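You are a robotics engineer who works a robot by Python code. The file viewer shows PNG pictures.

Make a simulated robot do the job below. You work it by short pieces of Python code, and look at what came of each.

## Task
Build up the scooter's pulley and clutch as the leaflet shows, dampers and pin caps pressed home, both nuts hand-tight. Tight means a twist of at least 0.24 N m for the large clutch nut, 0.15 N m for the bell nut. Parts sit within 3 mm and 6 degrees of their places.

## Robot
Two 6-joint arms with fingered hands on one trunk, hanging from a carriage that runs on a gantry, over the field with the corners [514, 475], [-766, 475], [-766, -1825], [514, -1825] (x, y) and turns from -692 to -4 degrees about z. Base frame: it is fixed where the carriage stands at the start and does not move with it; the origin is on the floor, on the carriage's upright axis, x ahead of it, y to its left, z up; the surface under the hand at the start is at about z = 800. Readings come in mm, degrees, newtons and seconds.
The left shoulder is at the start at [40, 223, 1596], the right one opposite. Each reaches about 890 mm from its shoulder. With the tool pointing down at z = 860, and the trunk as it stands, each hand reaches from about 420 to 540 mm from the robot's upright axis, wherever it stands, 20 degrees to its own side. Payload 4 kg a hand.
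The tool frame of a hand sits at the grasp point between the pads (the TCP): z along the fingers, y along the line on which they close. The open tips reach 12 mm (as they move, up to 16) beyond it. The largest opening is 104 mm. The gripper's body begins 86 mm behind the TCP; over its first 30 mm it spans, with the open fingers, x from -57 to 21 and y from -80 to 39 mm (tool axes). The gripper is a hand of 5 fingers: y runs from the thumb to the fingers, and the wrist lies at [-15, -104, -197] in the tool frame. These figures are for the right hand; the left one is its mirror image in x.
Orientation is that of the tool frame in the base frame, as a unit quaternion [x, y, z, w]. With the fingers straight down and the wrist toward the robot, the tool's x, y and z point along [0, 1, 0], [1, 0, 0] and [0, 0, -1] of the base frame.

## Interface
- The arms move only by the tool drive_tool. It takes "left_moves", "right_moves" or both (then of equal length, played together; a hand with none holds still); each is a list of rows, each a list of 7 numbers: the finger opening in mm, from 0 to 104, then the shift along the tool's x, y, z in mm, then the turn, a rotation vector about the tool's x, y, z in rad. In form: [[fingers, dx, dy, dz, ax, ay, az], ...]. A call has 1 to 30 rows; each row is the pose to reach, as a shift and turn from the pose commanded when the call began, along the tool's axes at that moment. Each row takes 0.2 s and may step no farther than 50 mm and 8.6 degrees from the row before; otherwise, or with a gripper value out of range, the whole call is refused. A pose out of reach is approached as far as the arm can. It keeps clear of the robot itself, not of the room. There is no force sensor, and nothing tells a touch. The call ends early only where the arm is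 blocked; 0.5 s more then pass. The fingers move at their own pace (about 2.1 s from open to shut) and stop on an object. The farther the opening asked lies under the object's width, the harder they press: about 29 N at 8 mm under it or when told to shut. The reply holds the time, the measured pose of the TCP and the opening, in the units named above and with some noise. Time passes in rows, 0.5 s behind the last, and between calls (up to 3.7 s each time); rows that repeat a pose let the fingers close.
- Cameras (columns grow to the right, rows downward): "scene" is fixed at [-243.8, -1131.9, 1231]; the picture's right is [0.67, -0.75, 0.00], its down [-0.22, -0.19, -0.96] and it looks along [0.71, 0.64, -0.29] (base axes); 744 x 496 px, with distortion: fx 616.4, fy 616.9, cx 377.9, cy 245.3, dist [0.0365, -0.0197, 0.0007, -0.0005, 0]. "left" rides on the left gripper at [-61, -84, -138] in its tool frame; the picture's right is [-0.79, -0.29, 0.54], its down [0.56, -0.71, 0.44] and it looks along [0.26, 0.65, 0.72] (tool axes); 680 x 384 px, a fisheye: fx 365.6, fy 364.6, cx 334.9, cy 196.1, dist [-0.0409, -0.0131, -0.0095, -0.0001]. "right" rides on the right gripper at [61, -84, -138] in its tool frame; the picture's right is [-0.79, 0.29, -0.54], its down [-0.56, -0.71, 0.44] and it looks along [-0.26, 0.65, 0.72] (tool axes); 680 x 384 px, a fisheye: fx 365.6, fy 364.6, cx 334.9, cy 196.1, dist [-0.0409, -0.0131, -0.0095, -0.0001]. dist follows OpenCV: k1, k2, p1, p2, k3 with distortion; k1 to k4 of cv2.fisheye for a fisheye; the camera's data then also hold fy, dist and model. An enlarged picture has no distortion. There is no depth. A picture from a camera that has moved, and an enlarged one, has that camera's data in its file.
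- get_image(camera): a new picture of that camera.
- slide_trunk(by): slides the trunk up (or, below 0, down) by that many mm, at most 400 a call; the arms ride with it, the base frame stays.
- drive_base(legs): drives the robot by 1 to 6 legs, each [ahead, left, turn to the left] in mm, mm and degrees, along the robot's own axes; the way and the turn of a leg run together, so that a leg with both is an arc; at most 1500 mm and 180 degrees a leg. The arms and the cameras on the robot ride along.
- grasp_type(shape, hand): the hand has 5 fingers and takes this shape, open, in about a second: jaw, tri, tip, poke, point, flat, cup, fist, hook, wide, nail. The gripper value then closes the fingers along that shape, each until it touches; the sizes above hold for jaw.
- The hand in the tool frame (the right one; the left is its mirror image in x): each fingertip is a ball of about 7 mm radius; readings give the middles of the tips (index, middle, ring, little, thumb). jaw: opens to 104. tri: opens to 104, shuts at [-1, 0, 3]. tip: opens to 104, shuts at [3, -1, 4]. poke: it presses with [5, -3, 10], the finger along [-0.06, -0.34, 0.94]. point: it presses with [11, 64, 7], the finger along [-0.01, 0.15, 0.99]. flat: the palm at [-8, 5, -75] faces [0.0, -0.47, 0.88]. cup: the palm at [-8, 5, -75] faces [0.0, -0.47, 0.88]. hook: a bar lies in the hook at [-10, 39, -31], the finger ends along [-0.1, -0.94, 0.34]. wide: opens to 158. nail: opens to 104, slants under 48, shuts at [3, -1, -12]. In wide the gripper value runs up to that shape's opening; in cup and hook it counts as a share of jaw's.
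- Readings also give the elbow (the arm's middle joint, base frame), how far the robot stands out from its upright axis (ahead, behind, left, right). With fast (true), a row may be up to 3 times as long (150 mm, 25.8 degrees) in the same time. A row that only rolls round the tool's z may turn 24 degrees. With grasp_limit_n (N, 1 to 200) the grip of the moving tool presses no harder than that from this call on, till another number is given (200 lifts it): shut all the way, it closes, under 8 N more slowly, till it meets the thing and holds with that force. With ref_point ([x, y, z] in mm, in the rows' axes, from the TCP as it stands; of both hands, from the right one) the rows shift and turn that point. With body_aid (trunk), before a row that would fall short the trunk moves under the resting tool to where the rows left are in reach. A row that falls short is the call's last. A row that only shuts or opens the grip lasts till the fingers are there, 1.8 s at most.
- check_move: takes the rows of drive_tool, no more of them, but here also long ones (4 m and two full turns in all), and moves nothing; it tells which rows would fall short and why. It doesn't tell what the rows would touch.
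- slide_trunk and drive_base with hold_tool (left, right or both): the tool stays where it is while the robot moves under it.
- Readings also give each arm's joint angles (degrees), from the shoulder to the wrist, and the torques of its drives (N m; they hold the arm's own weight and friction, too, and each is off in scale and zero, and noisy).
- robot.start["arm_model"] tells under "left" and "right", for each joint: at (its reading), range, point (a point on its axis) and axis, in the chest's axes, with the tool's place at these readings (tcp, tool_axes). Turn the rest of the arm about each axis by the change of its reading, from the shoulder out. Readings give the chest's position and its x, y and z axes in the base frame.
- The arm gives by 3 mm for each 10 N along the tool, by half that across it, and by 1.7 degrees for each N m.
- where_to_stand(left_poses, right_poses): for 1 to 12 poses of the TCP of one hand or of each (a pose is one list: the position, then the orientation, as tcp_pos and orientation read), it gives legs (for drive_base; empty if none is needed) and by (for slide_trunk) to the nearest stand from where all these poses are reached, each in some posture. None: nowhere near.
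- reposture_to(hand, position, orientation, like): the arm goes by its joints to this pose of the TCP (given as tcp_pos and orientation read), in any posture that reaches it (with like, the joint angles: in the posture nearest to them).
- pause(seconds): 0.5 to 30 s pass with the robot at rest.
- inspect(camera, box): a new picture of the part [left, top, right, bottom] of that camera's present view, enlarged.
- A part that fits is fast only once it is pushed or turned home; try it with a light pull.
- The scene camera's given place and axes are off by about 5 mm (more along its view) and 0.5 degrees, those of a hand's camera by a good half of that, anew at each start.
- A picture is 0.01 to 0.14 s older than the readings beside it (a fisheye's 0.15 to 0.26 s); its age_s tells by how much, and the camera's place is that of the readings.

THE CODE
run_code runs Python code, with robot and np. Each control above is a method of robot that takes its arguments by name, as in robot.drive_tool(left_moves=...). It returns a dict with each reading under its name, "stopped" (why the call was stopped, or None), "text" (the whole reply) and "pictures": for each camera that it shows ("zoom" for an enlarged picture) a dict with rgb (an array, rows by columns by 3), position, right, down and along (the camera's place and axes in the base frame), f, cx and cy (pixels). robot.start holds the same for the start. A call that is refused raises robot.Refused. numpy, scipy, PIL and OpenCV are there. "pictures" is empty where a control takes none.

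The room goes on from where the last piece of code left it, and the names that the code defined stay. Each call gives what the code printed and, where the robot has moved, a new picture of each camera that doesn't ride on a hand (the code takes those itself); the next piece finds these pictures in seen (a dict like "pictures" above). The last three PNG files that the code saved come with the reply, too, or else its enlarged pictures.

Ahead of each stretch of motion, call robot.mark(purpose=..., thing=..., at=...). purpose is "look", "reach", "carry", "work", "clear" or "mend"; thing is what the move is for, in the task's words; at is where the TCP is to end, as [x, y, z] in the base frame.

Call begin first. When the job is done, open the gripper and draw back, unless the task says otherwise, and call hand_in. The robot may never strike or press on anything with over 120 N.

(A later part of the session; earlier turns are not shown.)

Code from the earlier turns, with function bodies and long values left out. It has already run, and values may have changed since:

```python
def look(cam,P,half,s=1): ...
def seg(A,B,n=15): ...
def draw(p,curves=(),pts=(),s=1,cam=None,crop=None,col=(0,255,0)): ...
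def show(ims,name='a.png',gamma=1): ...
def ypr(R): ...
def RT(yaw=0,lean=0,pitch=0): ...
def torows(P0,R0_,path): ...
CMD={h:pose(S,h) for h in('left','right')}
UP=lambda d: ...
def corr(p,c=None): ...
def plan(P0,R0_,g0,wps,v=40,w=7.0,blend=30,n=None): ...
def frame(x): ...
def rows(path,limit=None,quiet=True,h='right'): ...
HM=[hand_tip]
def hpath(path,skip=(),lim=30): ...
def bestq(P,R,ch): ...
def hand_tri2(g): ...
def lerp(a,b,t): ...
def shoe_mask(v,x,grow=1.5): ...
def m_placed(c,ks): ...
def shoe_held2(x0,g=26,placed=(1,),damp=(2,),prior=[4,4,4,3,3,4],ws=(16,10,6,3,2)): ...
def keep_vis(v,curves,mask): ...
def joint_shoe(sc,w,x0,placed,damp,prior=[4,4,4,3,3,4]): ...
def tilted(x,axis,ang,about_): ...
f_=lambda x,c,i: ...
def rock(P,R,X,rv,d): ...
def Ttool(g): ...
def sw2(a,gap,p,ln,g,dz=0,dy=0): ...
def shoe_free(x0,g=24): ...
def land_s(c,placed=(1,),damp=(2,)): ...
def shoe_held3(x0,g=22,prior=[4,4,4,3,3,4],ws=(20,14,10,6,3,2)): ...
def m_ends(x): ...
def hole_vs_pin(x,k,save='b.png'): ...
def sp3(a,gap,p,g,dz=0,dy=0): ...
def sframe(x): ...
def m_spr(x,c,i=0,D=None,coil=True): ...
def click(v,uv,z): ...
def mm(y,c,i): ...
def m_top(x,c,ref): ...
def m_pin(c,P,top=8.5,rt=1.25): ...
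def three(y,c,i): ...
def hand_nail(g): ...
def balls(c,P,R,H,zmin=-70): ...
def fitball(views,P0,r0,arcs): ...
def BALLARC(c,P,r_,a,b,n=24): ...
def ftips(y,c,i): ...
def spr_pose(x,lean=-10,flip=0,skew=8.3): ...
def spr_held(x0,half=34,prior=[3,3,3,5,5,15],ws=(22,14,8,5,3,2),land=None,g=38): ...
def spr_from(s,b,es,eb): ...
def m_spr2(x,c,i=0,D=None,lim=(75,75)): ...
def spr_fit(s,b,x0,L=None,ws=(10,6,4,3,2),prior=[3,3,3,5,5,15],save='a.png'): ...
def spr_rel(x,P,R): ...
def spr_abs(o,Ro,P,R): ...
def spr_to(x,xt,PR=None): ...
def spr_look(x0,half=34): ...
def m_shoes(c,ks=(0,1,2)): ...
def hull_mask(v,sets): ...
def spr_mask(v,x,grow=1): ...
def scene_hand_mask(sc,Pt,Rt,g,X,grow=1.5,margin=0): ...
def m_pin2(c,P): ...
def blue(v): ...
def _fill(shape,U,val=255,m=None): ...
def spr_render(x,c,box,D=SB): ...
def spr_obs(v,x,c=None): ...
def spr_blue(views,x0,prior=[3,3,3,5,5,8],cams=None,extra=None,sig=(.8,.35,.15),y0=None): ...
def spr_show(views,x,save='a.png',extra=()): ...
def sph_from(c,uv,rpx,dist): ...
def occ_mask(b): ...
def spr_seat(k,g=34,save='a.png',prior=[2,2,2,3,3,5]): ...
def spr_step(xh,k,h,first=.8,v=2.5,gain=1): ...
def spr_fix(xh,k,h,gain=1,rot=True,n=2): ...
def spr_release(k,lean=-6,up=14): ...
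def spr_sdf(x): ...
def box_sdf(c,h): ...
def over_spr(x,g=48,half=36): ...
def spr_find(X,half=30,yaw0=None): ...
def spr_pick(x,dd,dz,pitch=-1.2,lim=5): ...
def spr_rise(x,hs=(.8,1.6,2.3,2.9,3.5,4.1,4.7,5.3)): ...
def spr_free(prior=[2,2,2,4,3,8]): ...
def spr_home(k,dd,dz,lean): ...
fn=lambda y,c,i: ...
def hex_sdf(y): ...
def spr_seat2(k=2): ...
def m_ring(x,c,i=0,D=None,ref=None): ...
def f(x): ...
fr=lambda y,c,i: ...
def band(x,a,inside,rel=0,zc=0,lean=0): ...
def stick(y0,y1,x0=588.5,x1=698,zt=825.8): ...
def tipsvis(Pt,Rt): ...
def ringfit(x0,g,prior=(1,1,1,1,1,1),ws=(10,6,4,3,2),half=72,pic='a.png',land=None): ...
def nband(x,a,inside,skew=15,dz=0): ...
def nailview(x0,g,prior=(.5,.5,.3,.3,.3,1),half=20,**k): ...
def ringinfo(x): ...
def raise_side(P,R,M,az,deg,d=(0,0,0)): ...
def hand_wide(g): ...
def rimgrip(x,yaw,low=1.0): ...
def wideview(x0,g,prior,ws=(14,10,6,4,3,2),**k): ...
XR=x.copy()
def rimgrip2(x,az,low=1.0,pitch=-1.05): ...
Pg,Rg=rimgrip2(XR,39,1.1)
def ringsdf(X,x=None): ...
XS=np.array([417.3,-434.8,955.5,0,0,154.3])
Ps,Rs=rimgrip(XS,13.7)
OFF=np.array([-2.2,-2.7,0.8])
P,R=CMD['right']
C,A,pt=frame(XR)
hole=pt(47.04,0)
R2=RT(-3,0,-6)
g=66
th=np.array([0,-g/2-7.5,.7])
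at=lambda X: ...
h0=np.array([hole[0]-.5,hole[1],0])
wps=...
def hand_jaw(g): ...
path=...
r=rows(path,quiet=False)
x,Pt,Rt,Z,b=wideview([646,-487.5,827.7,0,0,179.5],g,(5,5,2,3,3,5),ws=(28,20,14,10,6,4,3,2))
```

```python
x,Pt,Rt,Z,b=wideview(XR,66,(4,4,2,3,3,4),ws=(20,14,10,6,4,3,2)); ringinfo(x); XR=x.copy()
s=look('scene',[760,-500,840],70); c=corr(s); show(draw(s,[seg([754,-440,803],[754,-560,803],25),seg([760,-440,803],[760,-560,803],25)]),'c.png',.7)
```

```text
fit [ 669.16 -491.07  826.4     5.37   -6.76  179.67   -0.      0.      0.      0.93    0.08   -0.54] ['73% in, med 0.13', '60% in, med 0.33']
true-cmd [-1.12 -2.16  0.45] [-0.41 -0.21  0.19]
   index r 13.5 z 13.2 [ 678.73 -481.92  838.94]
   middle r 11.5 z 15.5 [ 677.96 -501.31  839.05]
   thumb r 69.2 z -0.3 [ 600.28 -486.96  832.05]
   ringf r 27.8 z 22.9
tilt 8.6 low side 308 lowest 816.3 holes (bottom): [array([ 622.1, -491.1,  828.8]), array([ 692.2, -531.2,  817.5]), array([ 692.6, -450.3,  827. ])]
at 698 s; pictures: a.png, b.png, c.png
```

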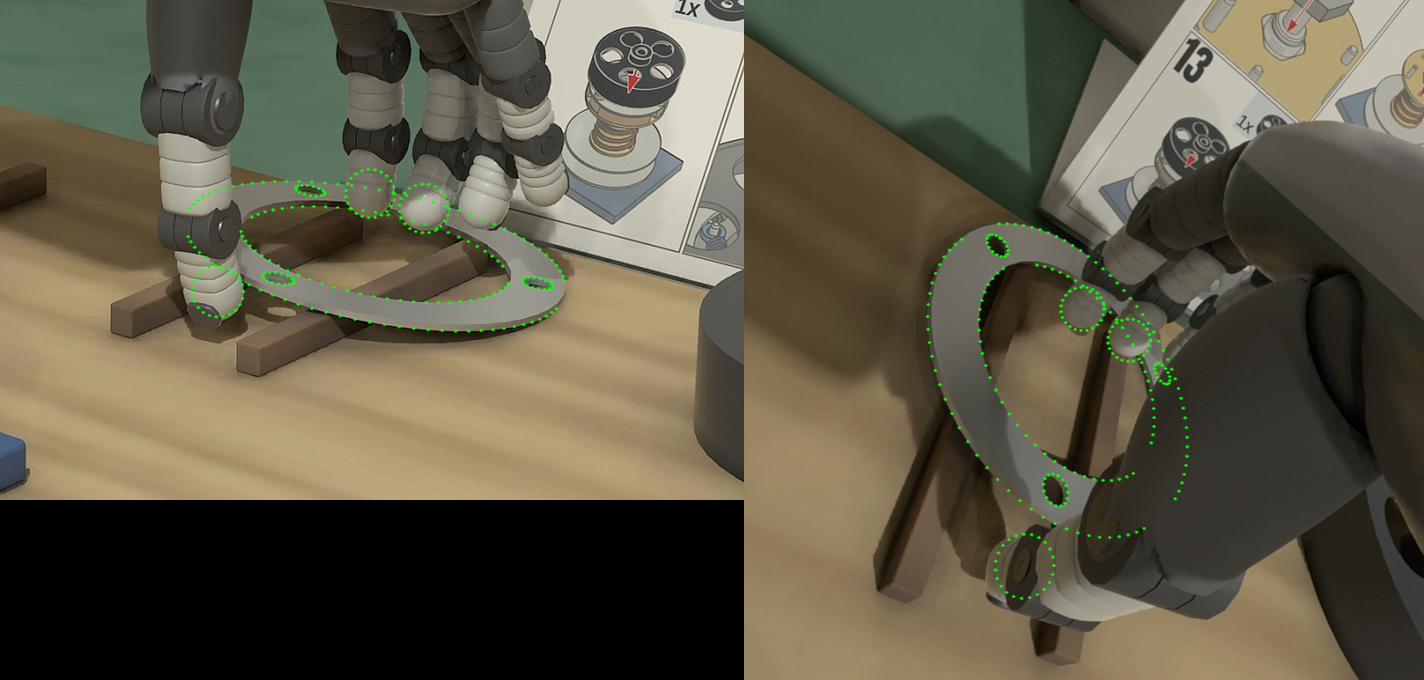

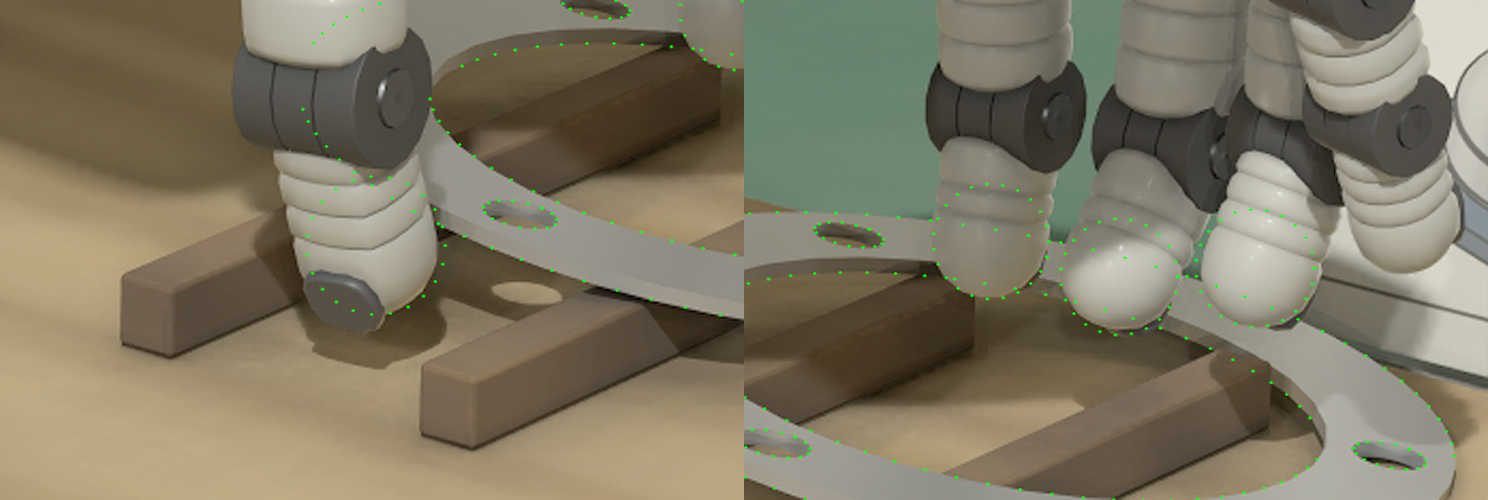

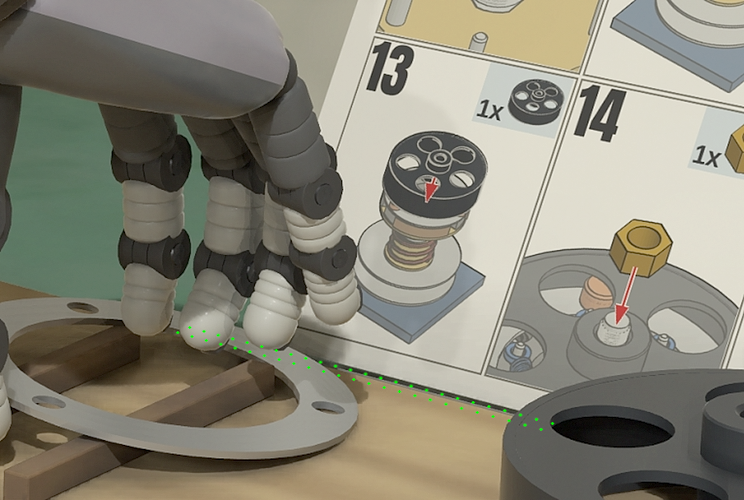

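```python
XR=np.array([668.6,-491.2,826.7,5.37,-6.73,179.6]); HM[0]=hand_wide
def rimgrip3(az,lean,zt=824.35,zm=823.6):
    H=hand_wide(107); R=RT(az,lean,0); X=H[:,:3]@R.T; pitch=np.degrees(((zt-zm)-(X[64,2]-X[16,2]))/122); R=RT(az,lean,pitch); X=H[:,:3]@R.T
    P=np.r_[XR[:2],0]-np.r_[(R@np.array([.5,-.4,0]))[:2],0]; P[2]=zt-X[64,2]; return P,R
C,A,pt=frame(XR)
for az in(33,36,39):
  for lean in(0,2,4):
    P,R=rimgrip3(az,lean); X=hand_wide(107)[:,:3]@R.T+P
    print(az,lean,np.round(ypr(R),1),np.round(P,1),'edge above centre',np.round([-((X[k]-C)@A+1) for k in(0,16,32,64)],1),'little',np.round(X[48]),hpath([(P,R,g) for g in(105,115)],skip=('ring',),lim=6),[bestq(P-OFF,R,b_)[0] for b_ in[(120.2,-118.7,1472),(140,-150,1472)]])
```

```text
33 0 [33.   0.  -0.4] [ 669.2 -491.4  824. ] edge above centre [ 2.4 -0.4 -6.9  2.1] little [ 746. -508.  845.] {'board': -0.8} [18, 36]
33 2 [33.   2.  -0.6] [ 669.2 -491.4  824.2] edge above centre [ 1.7 -0.4 -6.2  2.1] little [ 747. -508.  844.] {'board': -0.8} [8, 33]
33 4 [33.   4.  -0.7] [ 669.2 -491.4  824.4] edge above centre [ 0.9 -0.4 -5.4  2.1] little [ 747. -509.  842.] {'board': -0.9} [-99, 31]
36 0 [36.   0.  -0.4] [ 669.2 -491.4  824. ] edge above centre [ 2.9  0.1 -6.4  1.7] little [ 747. -503.  845.] {'board': -1.0} [11, 34]
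36 2 [36.   2.  -0.6] [ 669.2 -491.4  824.2] edge above centre [ 2.1  0.1 -5.7  1.7] little [ 747. -504.  844.] {'board': -1.0} [-99, 31]
36 4 [36.   4.  -0.7] [ 669.2 -491.4  824.4] edge above centre [ 1.4  0.1 -5.   1.6] little [ 748. -505.  842.] {'board': -1.0} [-99, 28]
39 0 [39.   0.  -0.4] [ 669.2 -491.3  824. ] edge above centre [ 3.3  0.6 -6.   1.2] little [ 748. -499.  845.] {'board': -1.0} [-99, 32]
39 2 [39.   2.  -0.6] [ 669.2 -491.3  824.2] edge above centre [ 2.6  0.6 -5.2  1.2] little [ 748. -500.  844.] {'board': -1.0} [-99, 28]
39 4 [39.   4.  -0.7] [ 669.2 -491.3  824.4] edge above centre [ 1.9  0.6 -4.5  1.2] little [ 748. -500.  842.] {'board': -1.0} [-99, 24]
at 698 s; pictures: none, as the robot has not moved
```

```python
OFF=np.array([-1.8,-2.4,0.6]); P,R=CMD['right']; g=9
def hand_jaw(g): return hand_wide(g) if g>96 else np.vstack([hand_tri2(g),[[np.interp(g,[0,66],[-26,-28.6]),g/2+8,-2.4,7.1],[np.interp(g,[0,66],[-45,-52]),g/2+8,-14,7.1]]])
HM[0]=hand_jaw; R2=RT(0,-8,14); fm=np.array([-1.8,g/2+7,1.5]); Pd=np.array([639.3,-487.5,827.4])-R2@fm
T=np.array([[6.3,g/2+7,1.5],[-10,g/2+7,1.5],[-26,g/2+8,-2.4],[0,-g/2-7.3,.7]])@R2.T+Pd; print(Pd,T,np.linalg.norm(T[:,:2]-XR[:2],axis=1))
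XFl=np.r_[XR[:2],827.6,0,0,XR[5]]; print('to flat ring',ringsdf(T,XFl)-[7,7,7,7.8],'to tilted',ringsdf(T)-[7,7,7,7.8])
Pc=Pd-OFF; d=np.array([-25,3,0.])
path=[(P+np.array([-3,0,9.]),lerp((P,R,0),(P,R2,0),.15)[1],50)]+[lerp((P+np.array([-3,0,12.]),R,g),(Pc+UP(16),R2,g),s) for s in(.3,.5,.7,.88,1)]+[(Pc+UP(e),R2,g) for e in(12,7,2.5,0)]
print(hpath([(a+OFF,b_,gg) for (a,b_,_),gg in zip(path,[58,48,38,28,18,9,9,9,9,9])],skip=('ring',)),[round(min(ringsdf(hand_jaw(gg)[:,:3]@b_.T+a+OFF)-hand_jaw(gg)[:,3]),1) for (a,b_,_),gg in zip(path,[58,48,38,28,18,9,9,9,9,9])],hpath([(Pd+d*s,R2,g) for s in(.3,.6,1)],skip=('ring',)))
```

```text
[ 628.44 -485.51  831.38] [[ 639.03 -479.48  826.31]
 [ 639.58 -495.62  828.51]
 [ 642.02 -510.92  834.17]
 [ 616.82 -485.61  833.56]] [31.81 29.36 33.1  52.08]
to flat ring [ 0.39  2.88  1.97 -1.84] to tilted [ 1.1   2.79  2.41 -6.46]
{'board': 1.3, 'mat': 14.4, 'stick1': 3.8, 'stick2': -1.2} [np.float64(10.7), np.float64(12.0), np.float64(11.4), np.float64(10.8), np.float64(8.5), np.float64(5.2), np.float64(2.1), np.float64(-0.3), np.float64(-3.8), np.float64(-6.3)] {'board': 1.3, 'mat': 14.4, 'stick1': 1.0, 'stick2': -0.3}
at 698 s; pictures: none, as the robot has not moved
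```

```python
sh=np.array([0,1.3,0]); path=[(a+sh,b_,gg) for a,b_,gg in path]; Pc=Pc+sh; d=np.array([-26,1.5,0.])
robot.mark(purpose='mend',thing='retainer ring',at=[float(v) for v in Pc+d])
r=rows(path+[(Pc+d*s,R2,g) for s in(.04,.2,.4,.6,.8,.95,1)],quiet=False); print(np.array(r['right_fingertips']).ravel(),r['right_joint torques'])
x,Pt,Rt,Z,b=wideview([646,-489,827.7,0,0,179.5],g,(5,5,2,3,3,6),ws=(28,20,14,10,6,4,3,2)); ringinfo(x)
```

```text
t=702.3  [ 611.4 -483.3  835.2] ypr [-0.4  -8.29 13.41] | -cmd [ 7.16 -2.99  4.42] [-0.29 -0.59 -0.33] w 8.3 q [ 13   7   0  64   0 -52  -4] cz 1471.8
[  6.8  15.7   5.3  -9.9  13.3   4.8 -26.8  12.5  -0.1 -46.1  13.8 -11.9  -0.3 -13.1   3.8] [7.4, 2.5, 0.19, 4.1, -0.5, -1.5, -0.17]
fit [ 652.65 -490.96  829.77    0.43    0.23  180.01    0.01    0.01    0.      2.48   -1.34    0.11] ['41% in, med 0.20', '10% in, med 0.81']
true-cmd [ 8.34 -3.07  7.08] [-0.38 -0.54 -1.08]
   index r 29.1 z 1.5 [ 627.01 -477.21  830.37]
   middle r 27.6 z 4.8 [ 625.23 -493.64  833.81]
   thumb r 53.7 z 10.1 [ 599.46 -483.82  839.29]
   ringf r 32.6 z 12.1
tilt 0.5 low side 28 lowest 827.3 holes (bottom): [array([ 605.6, -491. ,  828.1]), array([ 676.2, -531.7,  827.8]), array([ 676.1, -450.2,  827.4])]
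at 702 s; pictures: scene, a.png, b.png
```

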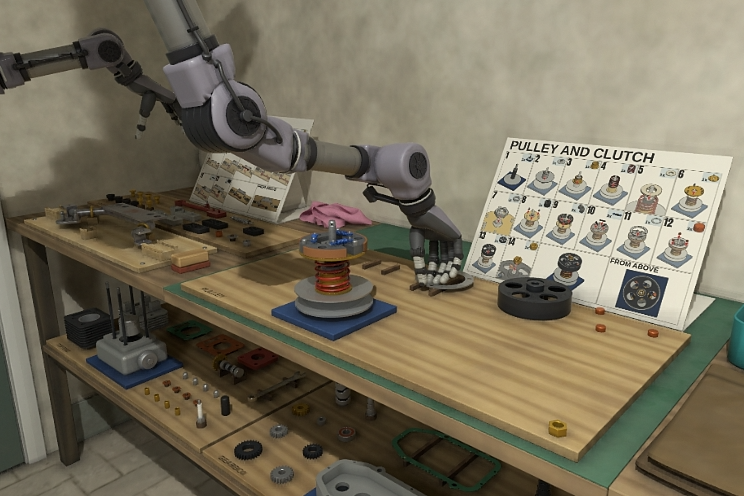

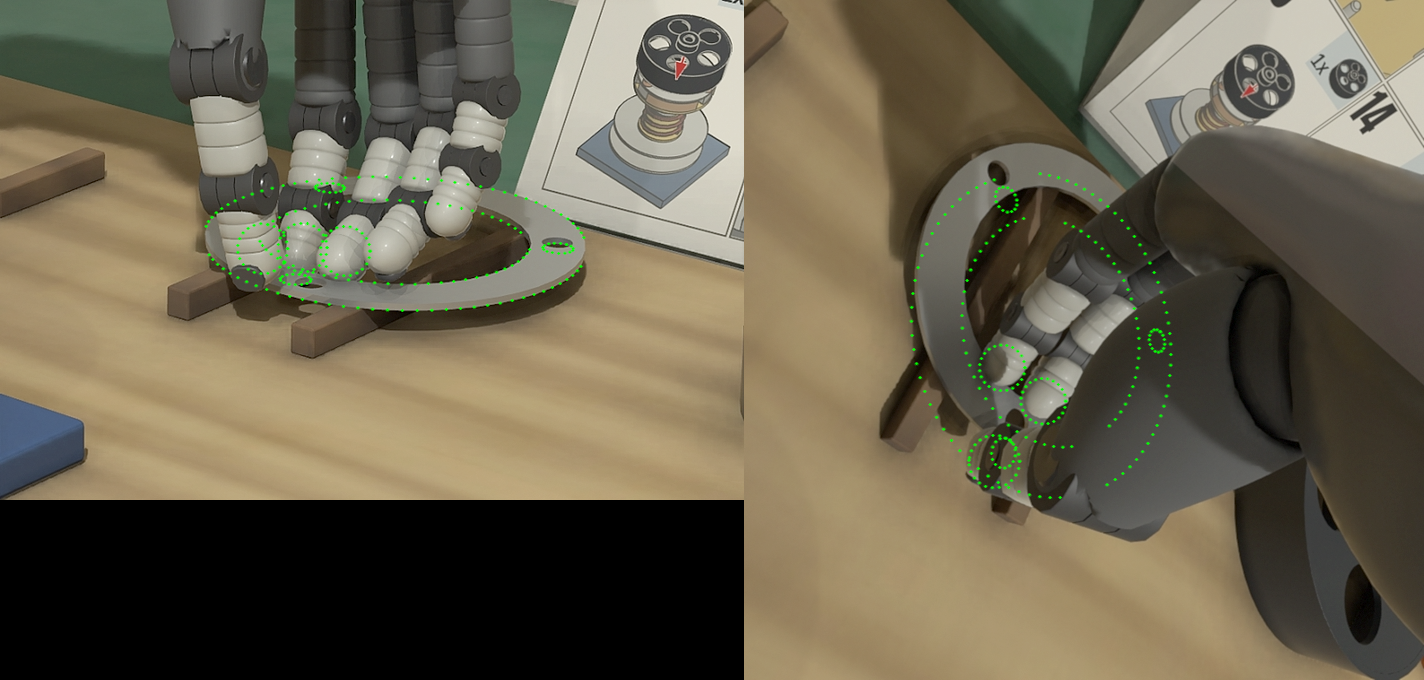

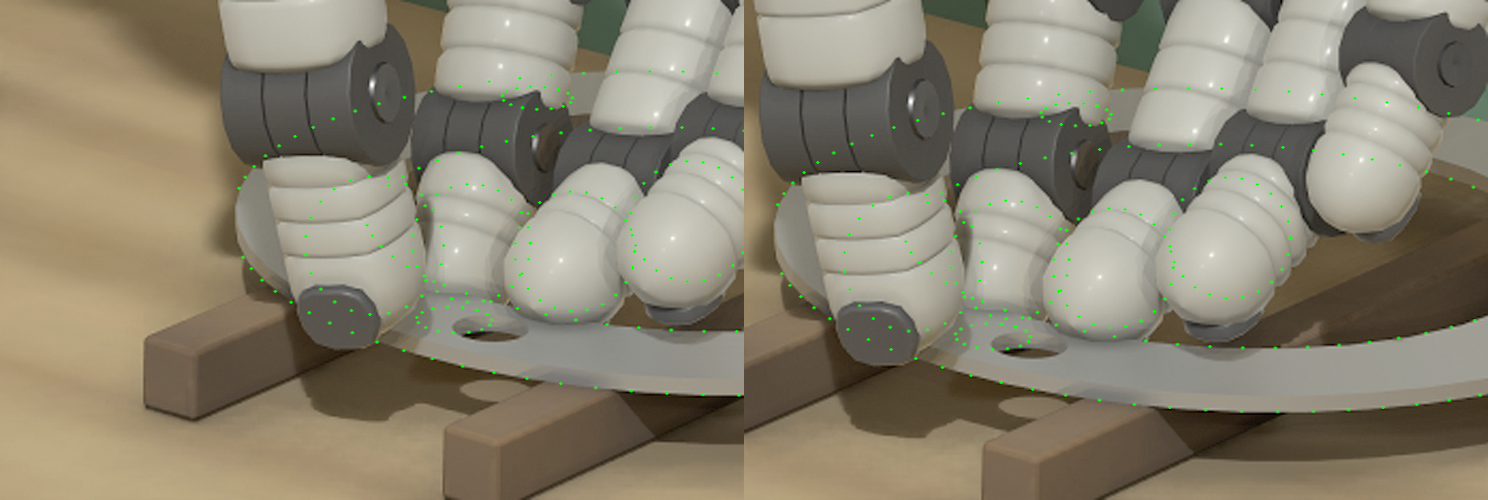

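```python
OFF=np.array([6,-4,5.])
x,Pt,Rt,Z,b=wideview([662,-486,827.5,0.3,0,180],g,(5,5,1,3,3,6),ws=(20,14,10,6,4,3,2)); ringinfo(x)
z=[look('scene',[698,-506,825],16),look('scene',[698,-463,825],16)]; show(z,'b.png',.6)
```

```text
fit [ 658.76 -486.68  827.23    0.22   -0.14  185.86   -0.      0.      0.      1.21    0.63    0.97] ['58% in, med 0.15', '41% in, med 0.24']
true-cmd [ 4.85 -3.75  4.71] [-0.61 -0.49 -0.47]
   index r 36.4 z 1.5 [ 623.47 -477.94  827.86]
   middle r 37.9 z 4.9 [ 621.66 -494.37  831.3 ]
   thumb r 62.8 z 10.6 [ 595.99 -484.45  837.06]
   ringf r 43.4 z 12.3
tilt 0.3 low side 328 lowest 825.0 holes (bottom): [array([ 612. , -491.5,  825.4]), array([ 686.3, -524.8,  825. ]), array([ 678. , -443.7,  825.3])]
at 702 s; pictures: a.png, b.png
```

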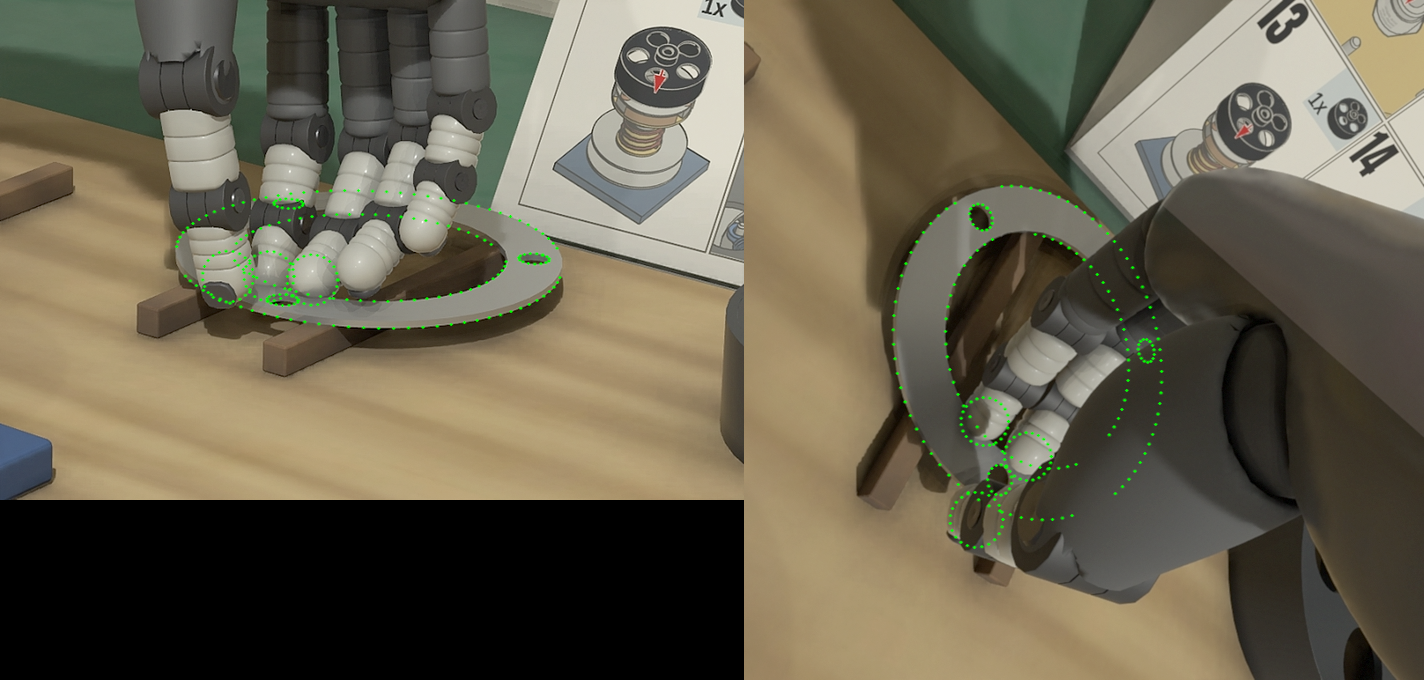

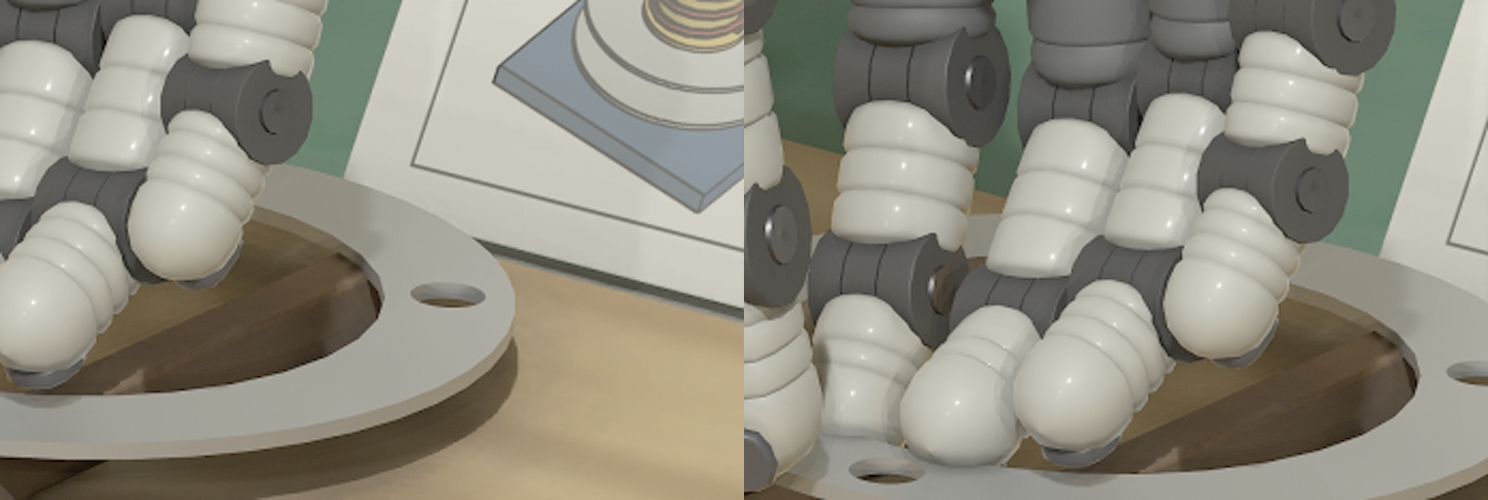

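```python
XF=np.array([658.8,-486.7,827.7,0,0,185.9]); OFF=np.array([-2.0,-3.0,1.0]); P,R=CMD['right']
Rg=RT(-3,0,-1.5); Pg=np.array([651.37+9.45,-486.02+1.6,824.9])
robot.mark(purpose='mend',thing='retainer ring',at=[float(v) for v in Pg])
path=[(P+np.array([7,-1,2.]),R,9),(P+np.array([14,-1.5,6.]),R,9),(P+np.array([17,-2,13.]),R,9)]
A0=(P+np.array([20,-2,21.]),R,0); A1=(Pg+UP(24),Rg,0)
path+=[lerp(A0,A1,s)[:2]+(117,) for s in(.03,.15,.3,.45,.6,.75,.88,.96,1)]+[(Pg+UP(e),Rg,117) for e in(21,16,12,11)]
r=rows(path,quiet=False); print(np.array(r['right_fingertips']).ravel(),r['right_joint torques']); HM[0]=hand_wide
x,Pt,Rt,Z,b=wideview(XF,117,(4,4,1,2,2,4),ws=(20,14,10,6,4,3,2)); ringinfo(x)
```

```text
t=705.8  [ 661.3 -486.   834.5] ypr [-3.32 -0.04 -1.54] | -cmd [ 0.48 -1.58 -1.4 ] [-0.04 -0.04 -0.32] w 117.5 q [ 14  10   0  58  12 -35  -4] cz 1472.2
[ 12.1  65.3  -0.7 -11.1  65.5   0.2 -32.2  65.7  -3.  -56.2  60.9 -23.3  -0.4 -66.1  -1. ] [14.67, 4.11, -0.12, 7.21, -0.88, 0.81, -0.13]
fit [ 658.33 -486.56  827.53    0.19   -0.27  186.95   -0.      0.     -0.      1.5    -0.03    0.25] ['85% in, med 0.11', '53% in, med 0.17']
true-cmd [-1.46 -2.68  1.93] [-0.25 -0.17  0.15]
   index r 67.2 z 15.9 [ 725.15 -478.7   842.24]
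   middle r 67.4 z 15.2 [ 724.06 -501.88  841.41]
   thumb r 65.2 z 12.7 [ 593.28 -483.74  839.47]
   ringf r 74.1 z 18.5
tilt 0.3 low side 305 lowest 825.2 holes (bottom): [array([ 611.6, -492.2,  825.7]), array([ 686.6, -524.1,  825.3]), array([ 676.7, -443.3,  825.7])]
at 706 s; pictures: scene, a.png, b.png
```

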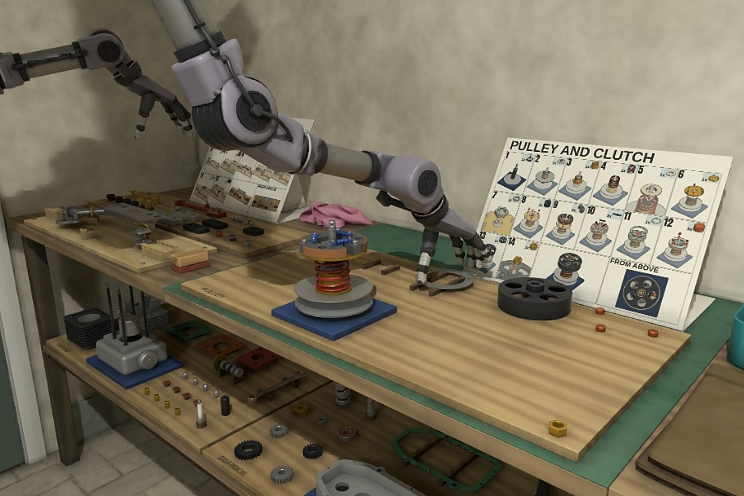

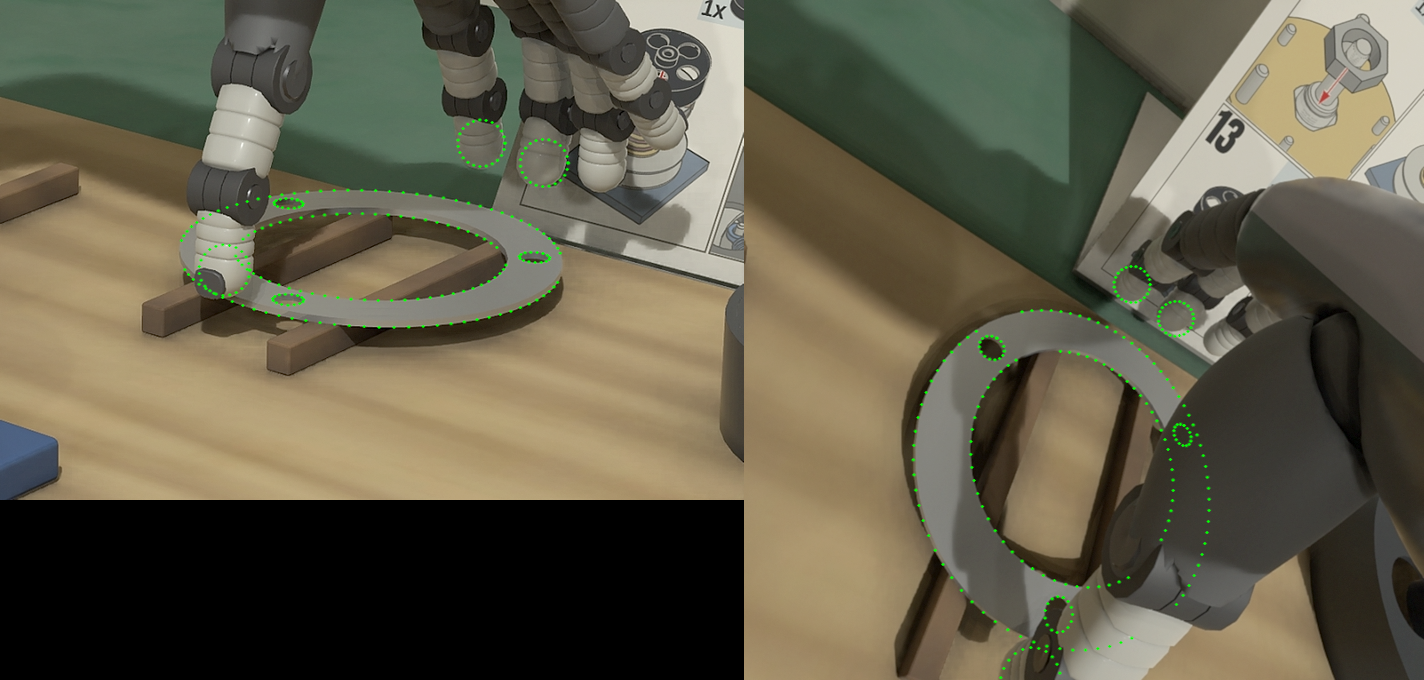

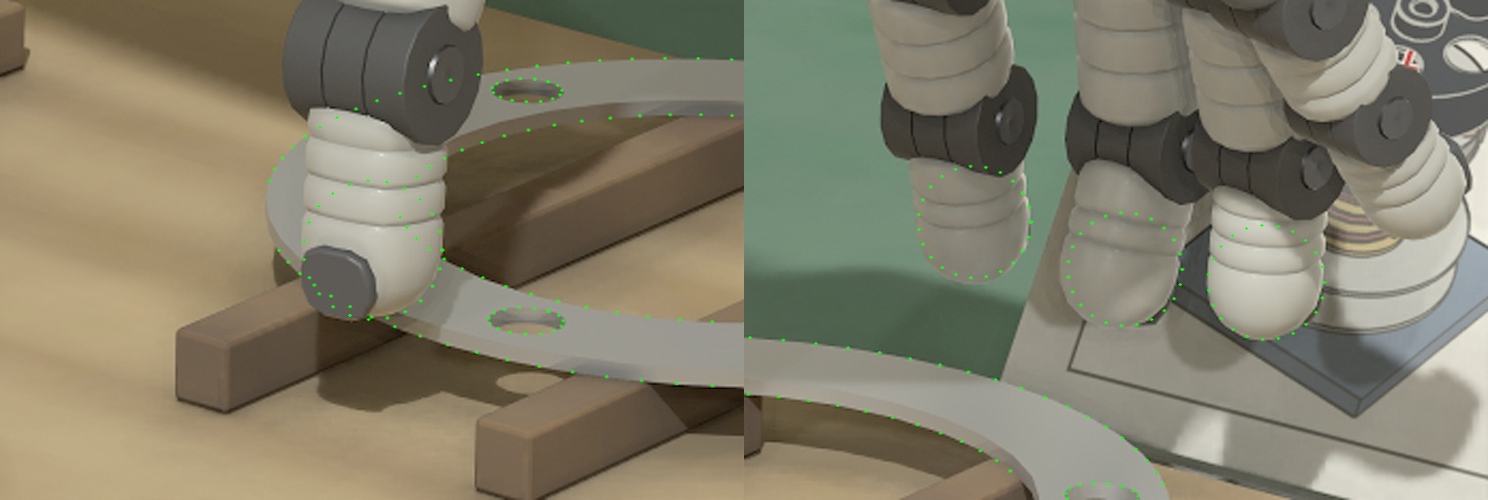

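```python
XF=x.copy(); P,R=CMD['right']; R2=RT(-3,0,-.7); P2=P+np.array([-1.5,.3,-13.0])
r=rows([lerp((P,R,117),(P2,R2,117),s) for s in(.25,.6,.9,1,1)],quiet=False); print(np.array(r['right_fingertips']).ravel(),r['right_joint torques'])
x,Pt,Rt,Z,b=wideview(XF,117,(.5,.5,.3,.3,.3,1)); ringinfo(x)
```

```text
t=707.1  [ 658.8 -485.4  822.7] ypr [-3.24 -0.14 -0.65] | -cmd [-0.52 -1.28 -0.2 ] [-0.14  0.06 -0.24] w 117.5 q [ 16   9   0  54  12 -33  -5] cz 1472.2
[ 12.1  65.3  -0.7 -11.1  65.5   0.2 -32.2  65.7  -3.  -56.2  60.9 -23.3  -0.4 -66.1  -1. ] [13.76, 4.22, -0.12, 7.44, -0.92, 0.82, -0.05]
fit [ 658.34 -486.65  827.51    0.18   -0.27  186.92   -0.      0.     -0.      2.84   -0.52    1.42] ['75% in, med 0.11', '55% in, med 0.24']
true-cmd [-1.43 -3.21  0.16] [-0.29 -0.25  0.08]
   index r 65.9 z 0.3 [ 723.75 -478.98  826.61]
   middle r 66.1 z -0.4 [ 722.62 -502.16  825.82]
   thumb r 66.5 z -1.2 [ 591.85 -483.91  825.54]
   ringf r 73.0 z 3.0
tilt 0.3 low side 304 lowest 825.2 holes (bottom): [array([ 611.6, -492.3,  825.6]), array([ 686.6, -524.2,  825.2]), array([ 676.8, -443.4,  825.7])]
at 707 s; pictures: scene, a.png, b.png
```

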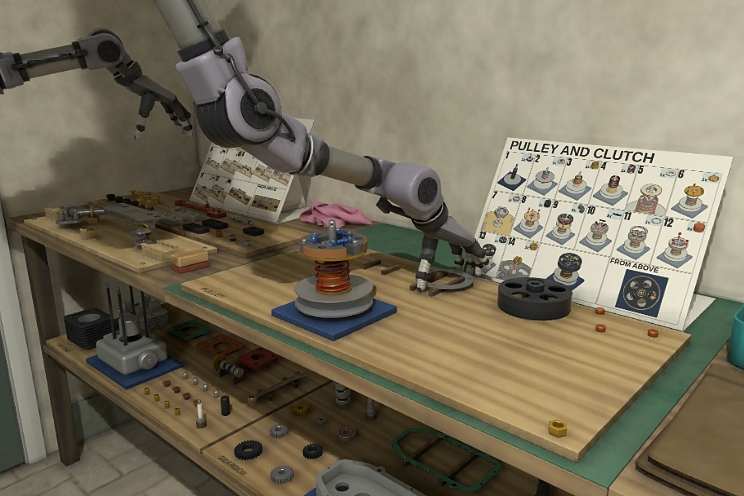

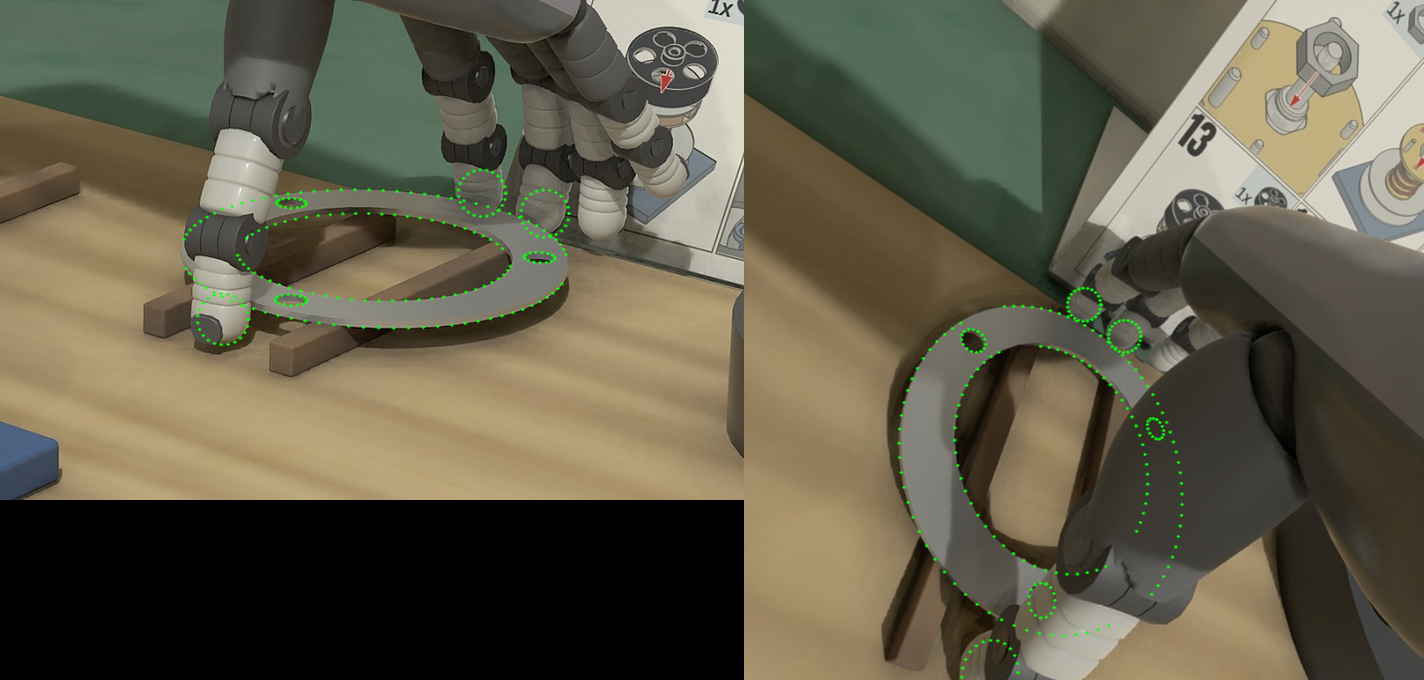

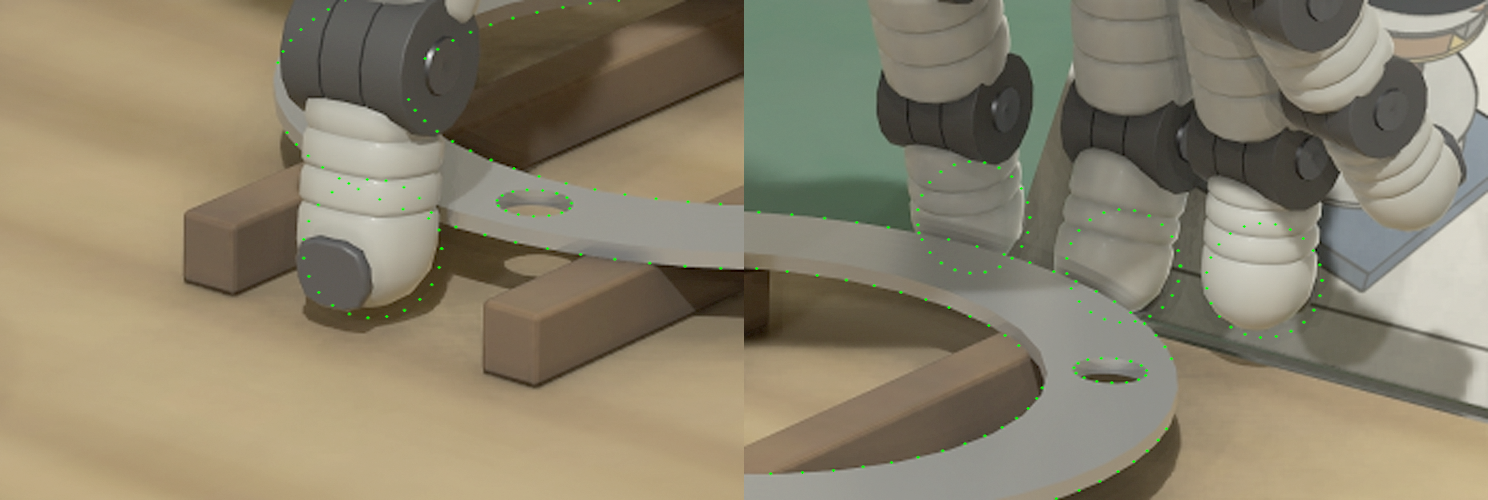

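```python
P,R=CMD['right']; Z0=Z
r=rows([(P,R,104)]*2,limit=4,quiet=False); print(np.array(r['right_fingertips']).ravel(),r['right_joint torques'])
x,Pt,Rt,Z,b=wideview(XF,107,(2,2,1,1,1,2)); ringinfo(x)
```

```text
t=708.4  [ 660.1 -486.2  823.8] ypr [-3.24  0.03 -0.97] | -cmd [ 0.78 -2.08  0.9 ] [ 0.01 -0.27 -0.24] w 107.6 q [ 16   9   0  54  13 -33  -5] cz 1472.2
[ 10.9  60.1   2.5  -9.8  60.7   2.6 -30.6  54.7  -0.7 -54.   53.1 -16.2  -0.2 -60.8   0.4] [12.55, 4.75, -0.03, 6.54, -0.72, 0.49, -0.11]
fit [ 658.83 -486.93  827.51    0.43   -0.47  187.31   -0.      0.     -0.      1.5     1.17    1.3 ] ['70% in, med 0.13', '47% in, med 0.22']
true-cmd [-1.6  -2.67 -0.11] [-0.28 -0.17  0.06]
   index r 60.0 z -3.0 [ 718.35 -479.35  823.12]
   middle r 60.4 z -2.9 [ 717.76 -500.06  823.09]
   thumb r 61.9 z -3.1 [ 596.99 -483.51  823.91]
   ringf r 61.6 z 0.5
tilt 0.6 low side 313 lowest 824.9 holes (bottom): [array([ 612.2, -492.9,  825.8]), array([ 687.3, -524.3,  825. ]), array([ 677. , -443.5,  825.7])]
at 708 s; pictures: scene, a.png, b.png
```

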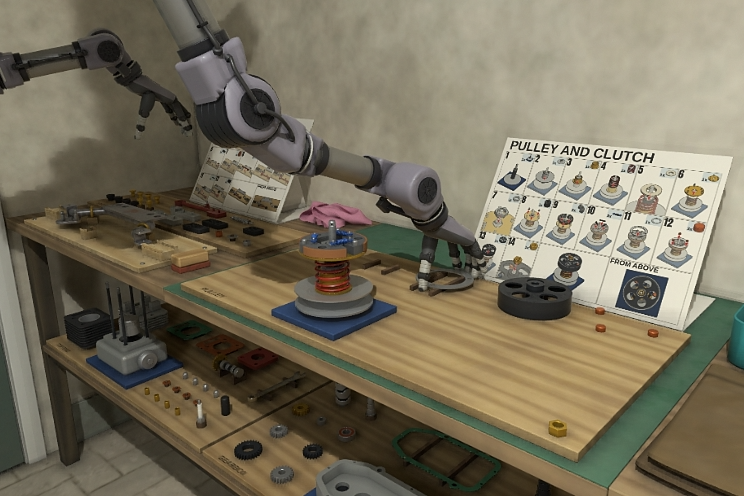

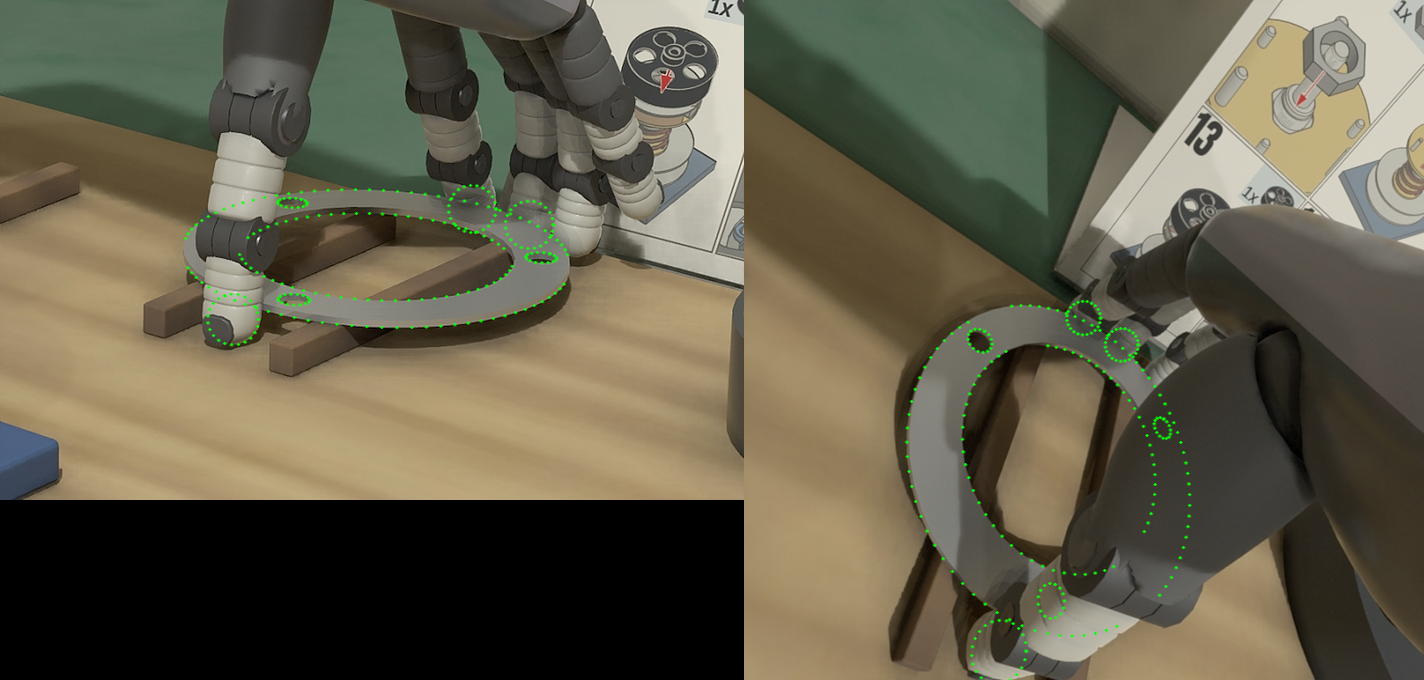

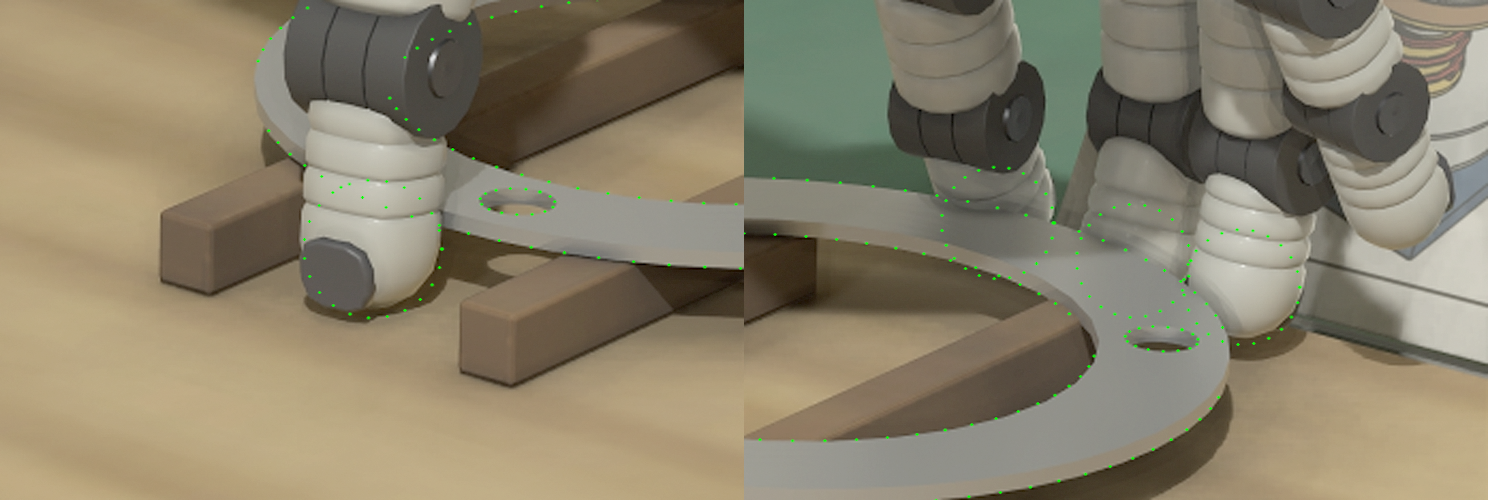

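```python
XF=x.copy(); P,R=CMD['right']; Z0=Z
robot.mark(purpose='carry',thing='retainer ring',at=[417.3,-434.8,950.])
r=rows([(P+UP(e),R,104) for e in(1.5,4.5,8,10.5,11)],quiet=False); print(np.array(r['right_fingertips']).ravel(),r['right_joint torques'])
x,Pt,Rt,Z,b=wideview(XF+[0,0,9,0,0,0],107,(2,2,4,3,3,2),ws=(24,16,10,6,4,3,2)); ringinfo(x)
```

```text
t=709.9  [ 661.6 -485.6  834.6] ypr [-3.24 -0.06 -0.89] | -cmd [ 2.28 -1.48  0.7 ] [-0.07 -0.19 -0.24] w 101.2 q [ 15  10   0  58  12 -35  -4] cz 1472.2
[ 10.5  58.3   2.4 -10.   58.8   3.4 -30.7  57.4  -0.5 -54.1  52.3 -17.3   0.6 -60.1   0.5] [12.92, 4.68, 0.07, 7.36, -0.89, 0.72, -0.09]
fit [ 660.73 -486.2   834.9    -0.81    1.59  186.69    0.01    0.01    0.      1.36   -1.03   -4.  ] ['27% in, med 0.84', '40% in, med 0.35']
true-cmd [-2.41 -0.8   6.2 ] [-0.35 -0.19 -0.7 ]
   index r 55.7 z 6.8 [ 715.71 -477.85  841.29]
   middle r 55.7 z 5.4 [ 715.03 -498.34  840.37]
   thumb r 63.9 z 7.5 [ 596.92 -480.8   840.32]
   ringf r 61.3 z 8.8
tilt 1.8 low side 117 lowest 831.2 holes (bottom): [array([ 614. , -491.8,  832.4]), array([ 688.9, -524. ,  834.3]), array([ 679.4, -443.1,  832. ])]
at 710 s; pictures: scene, a.png, b.png
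```

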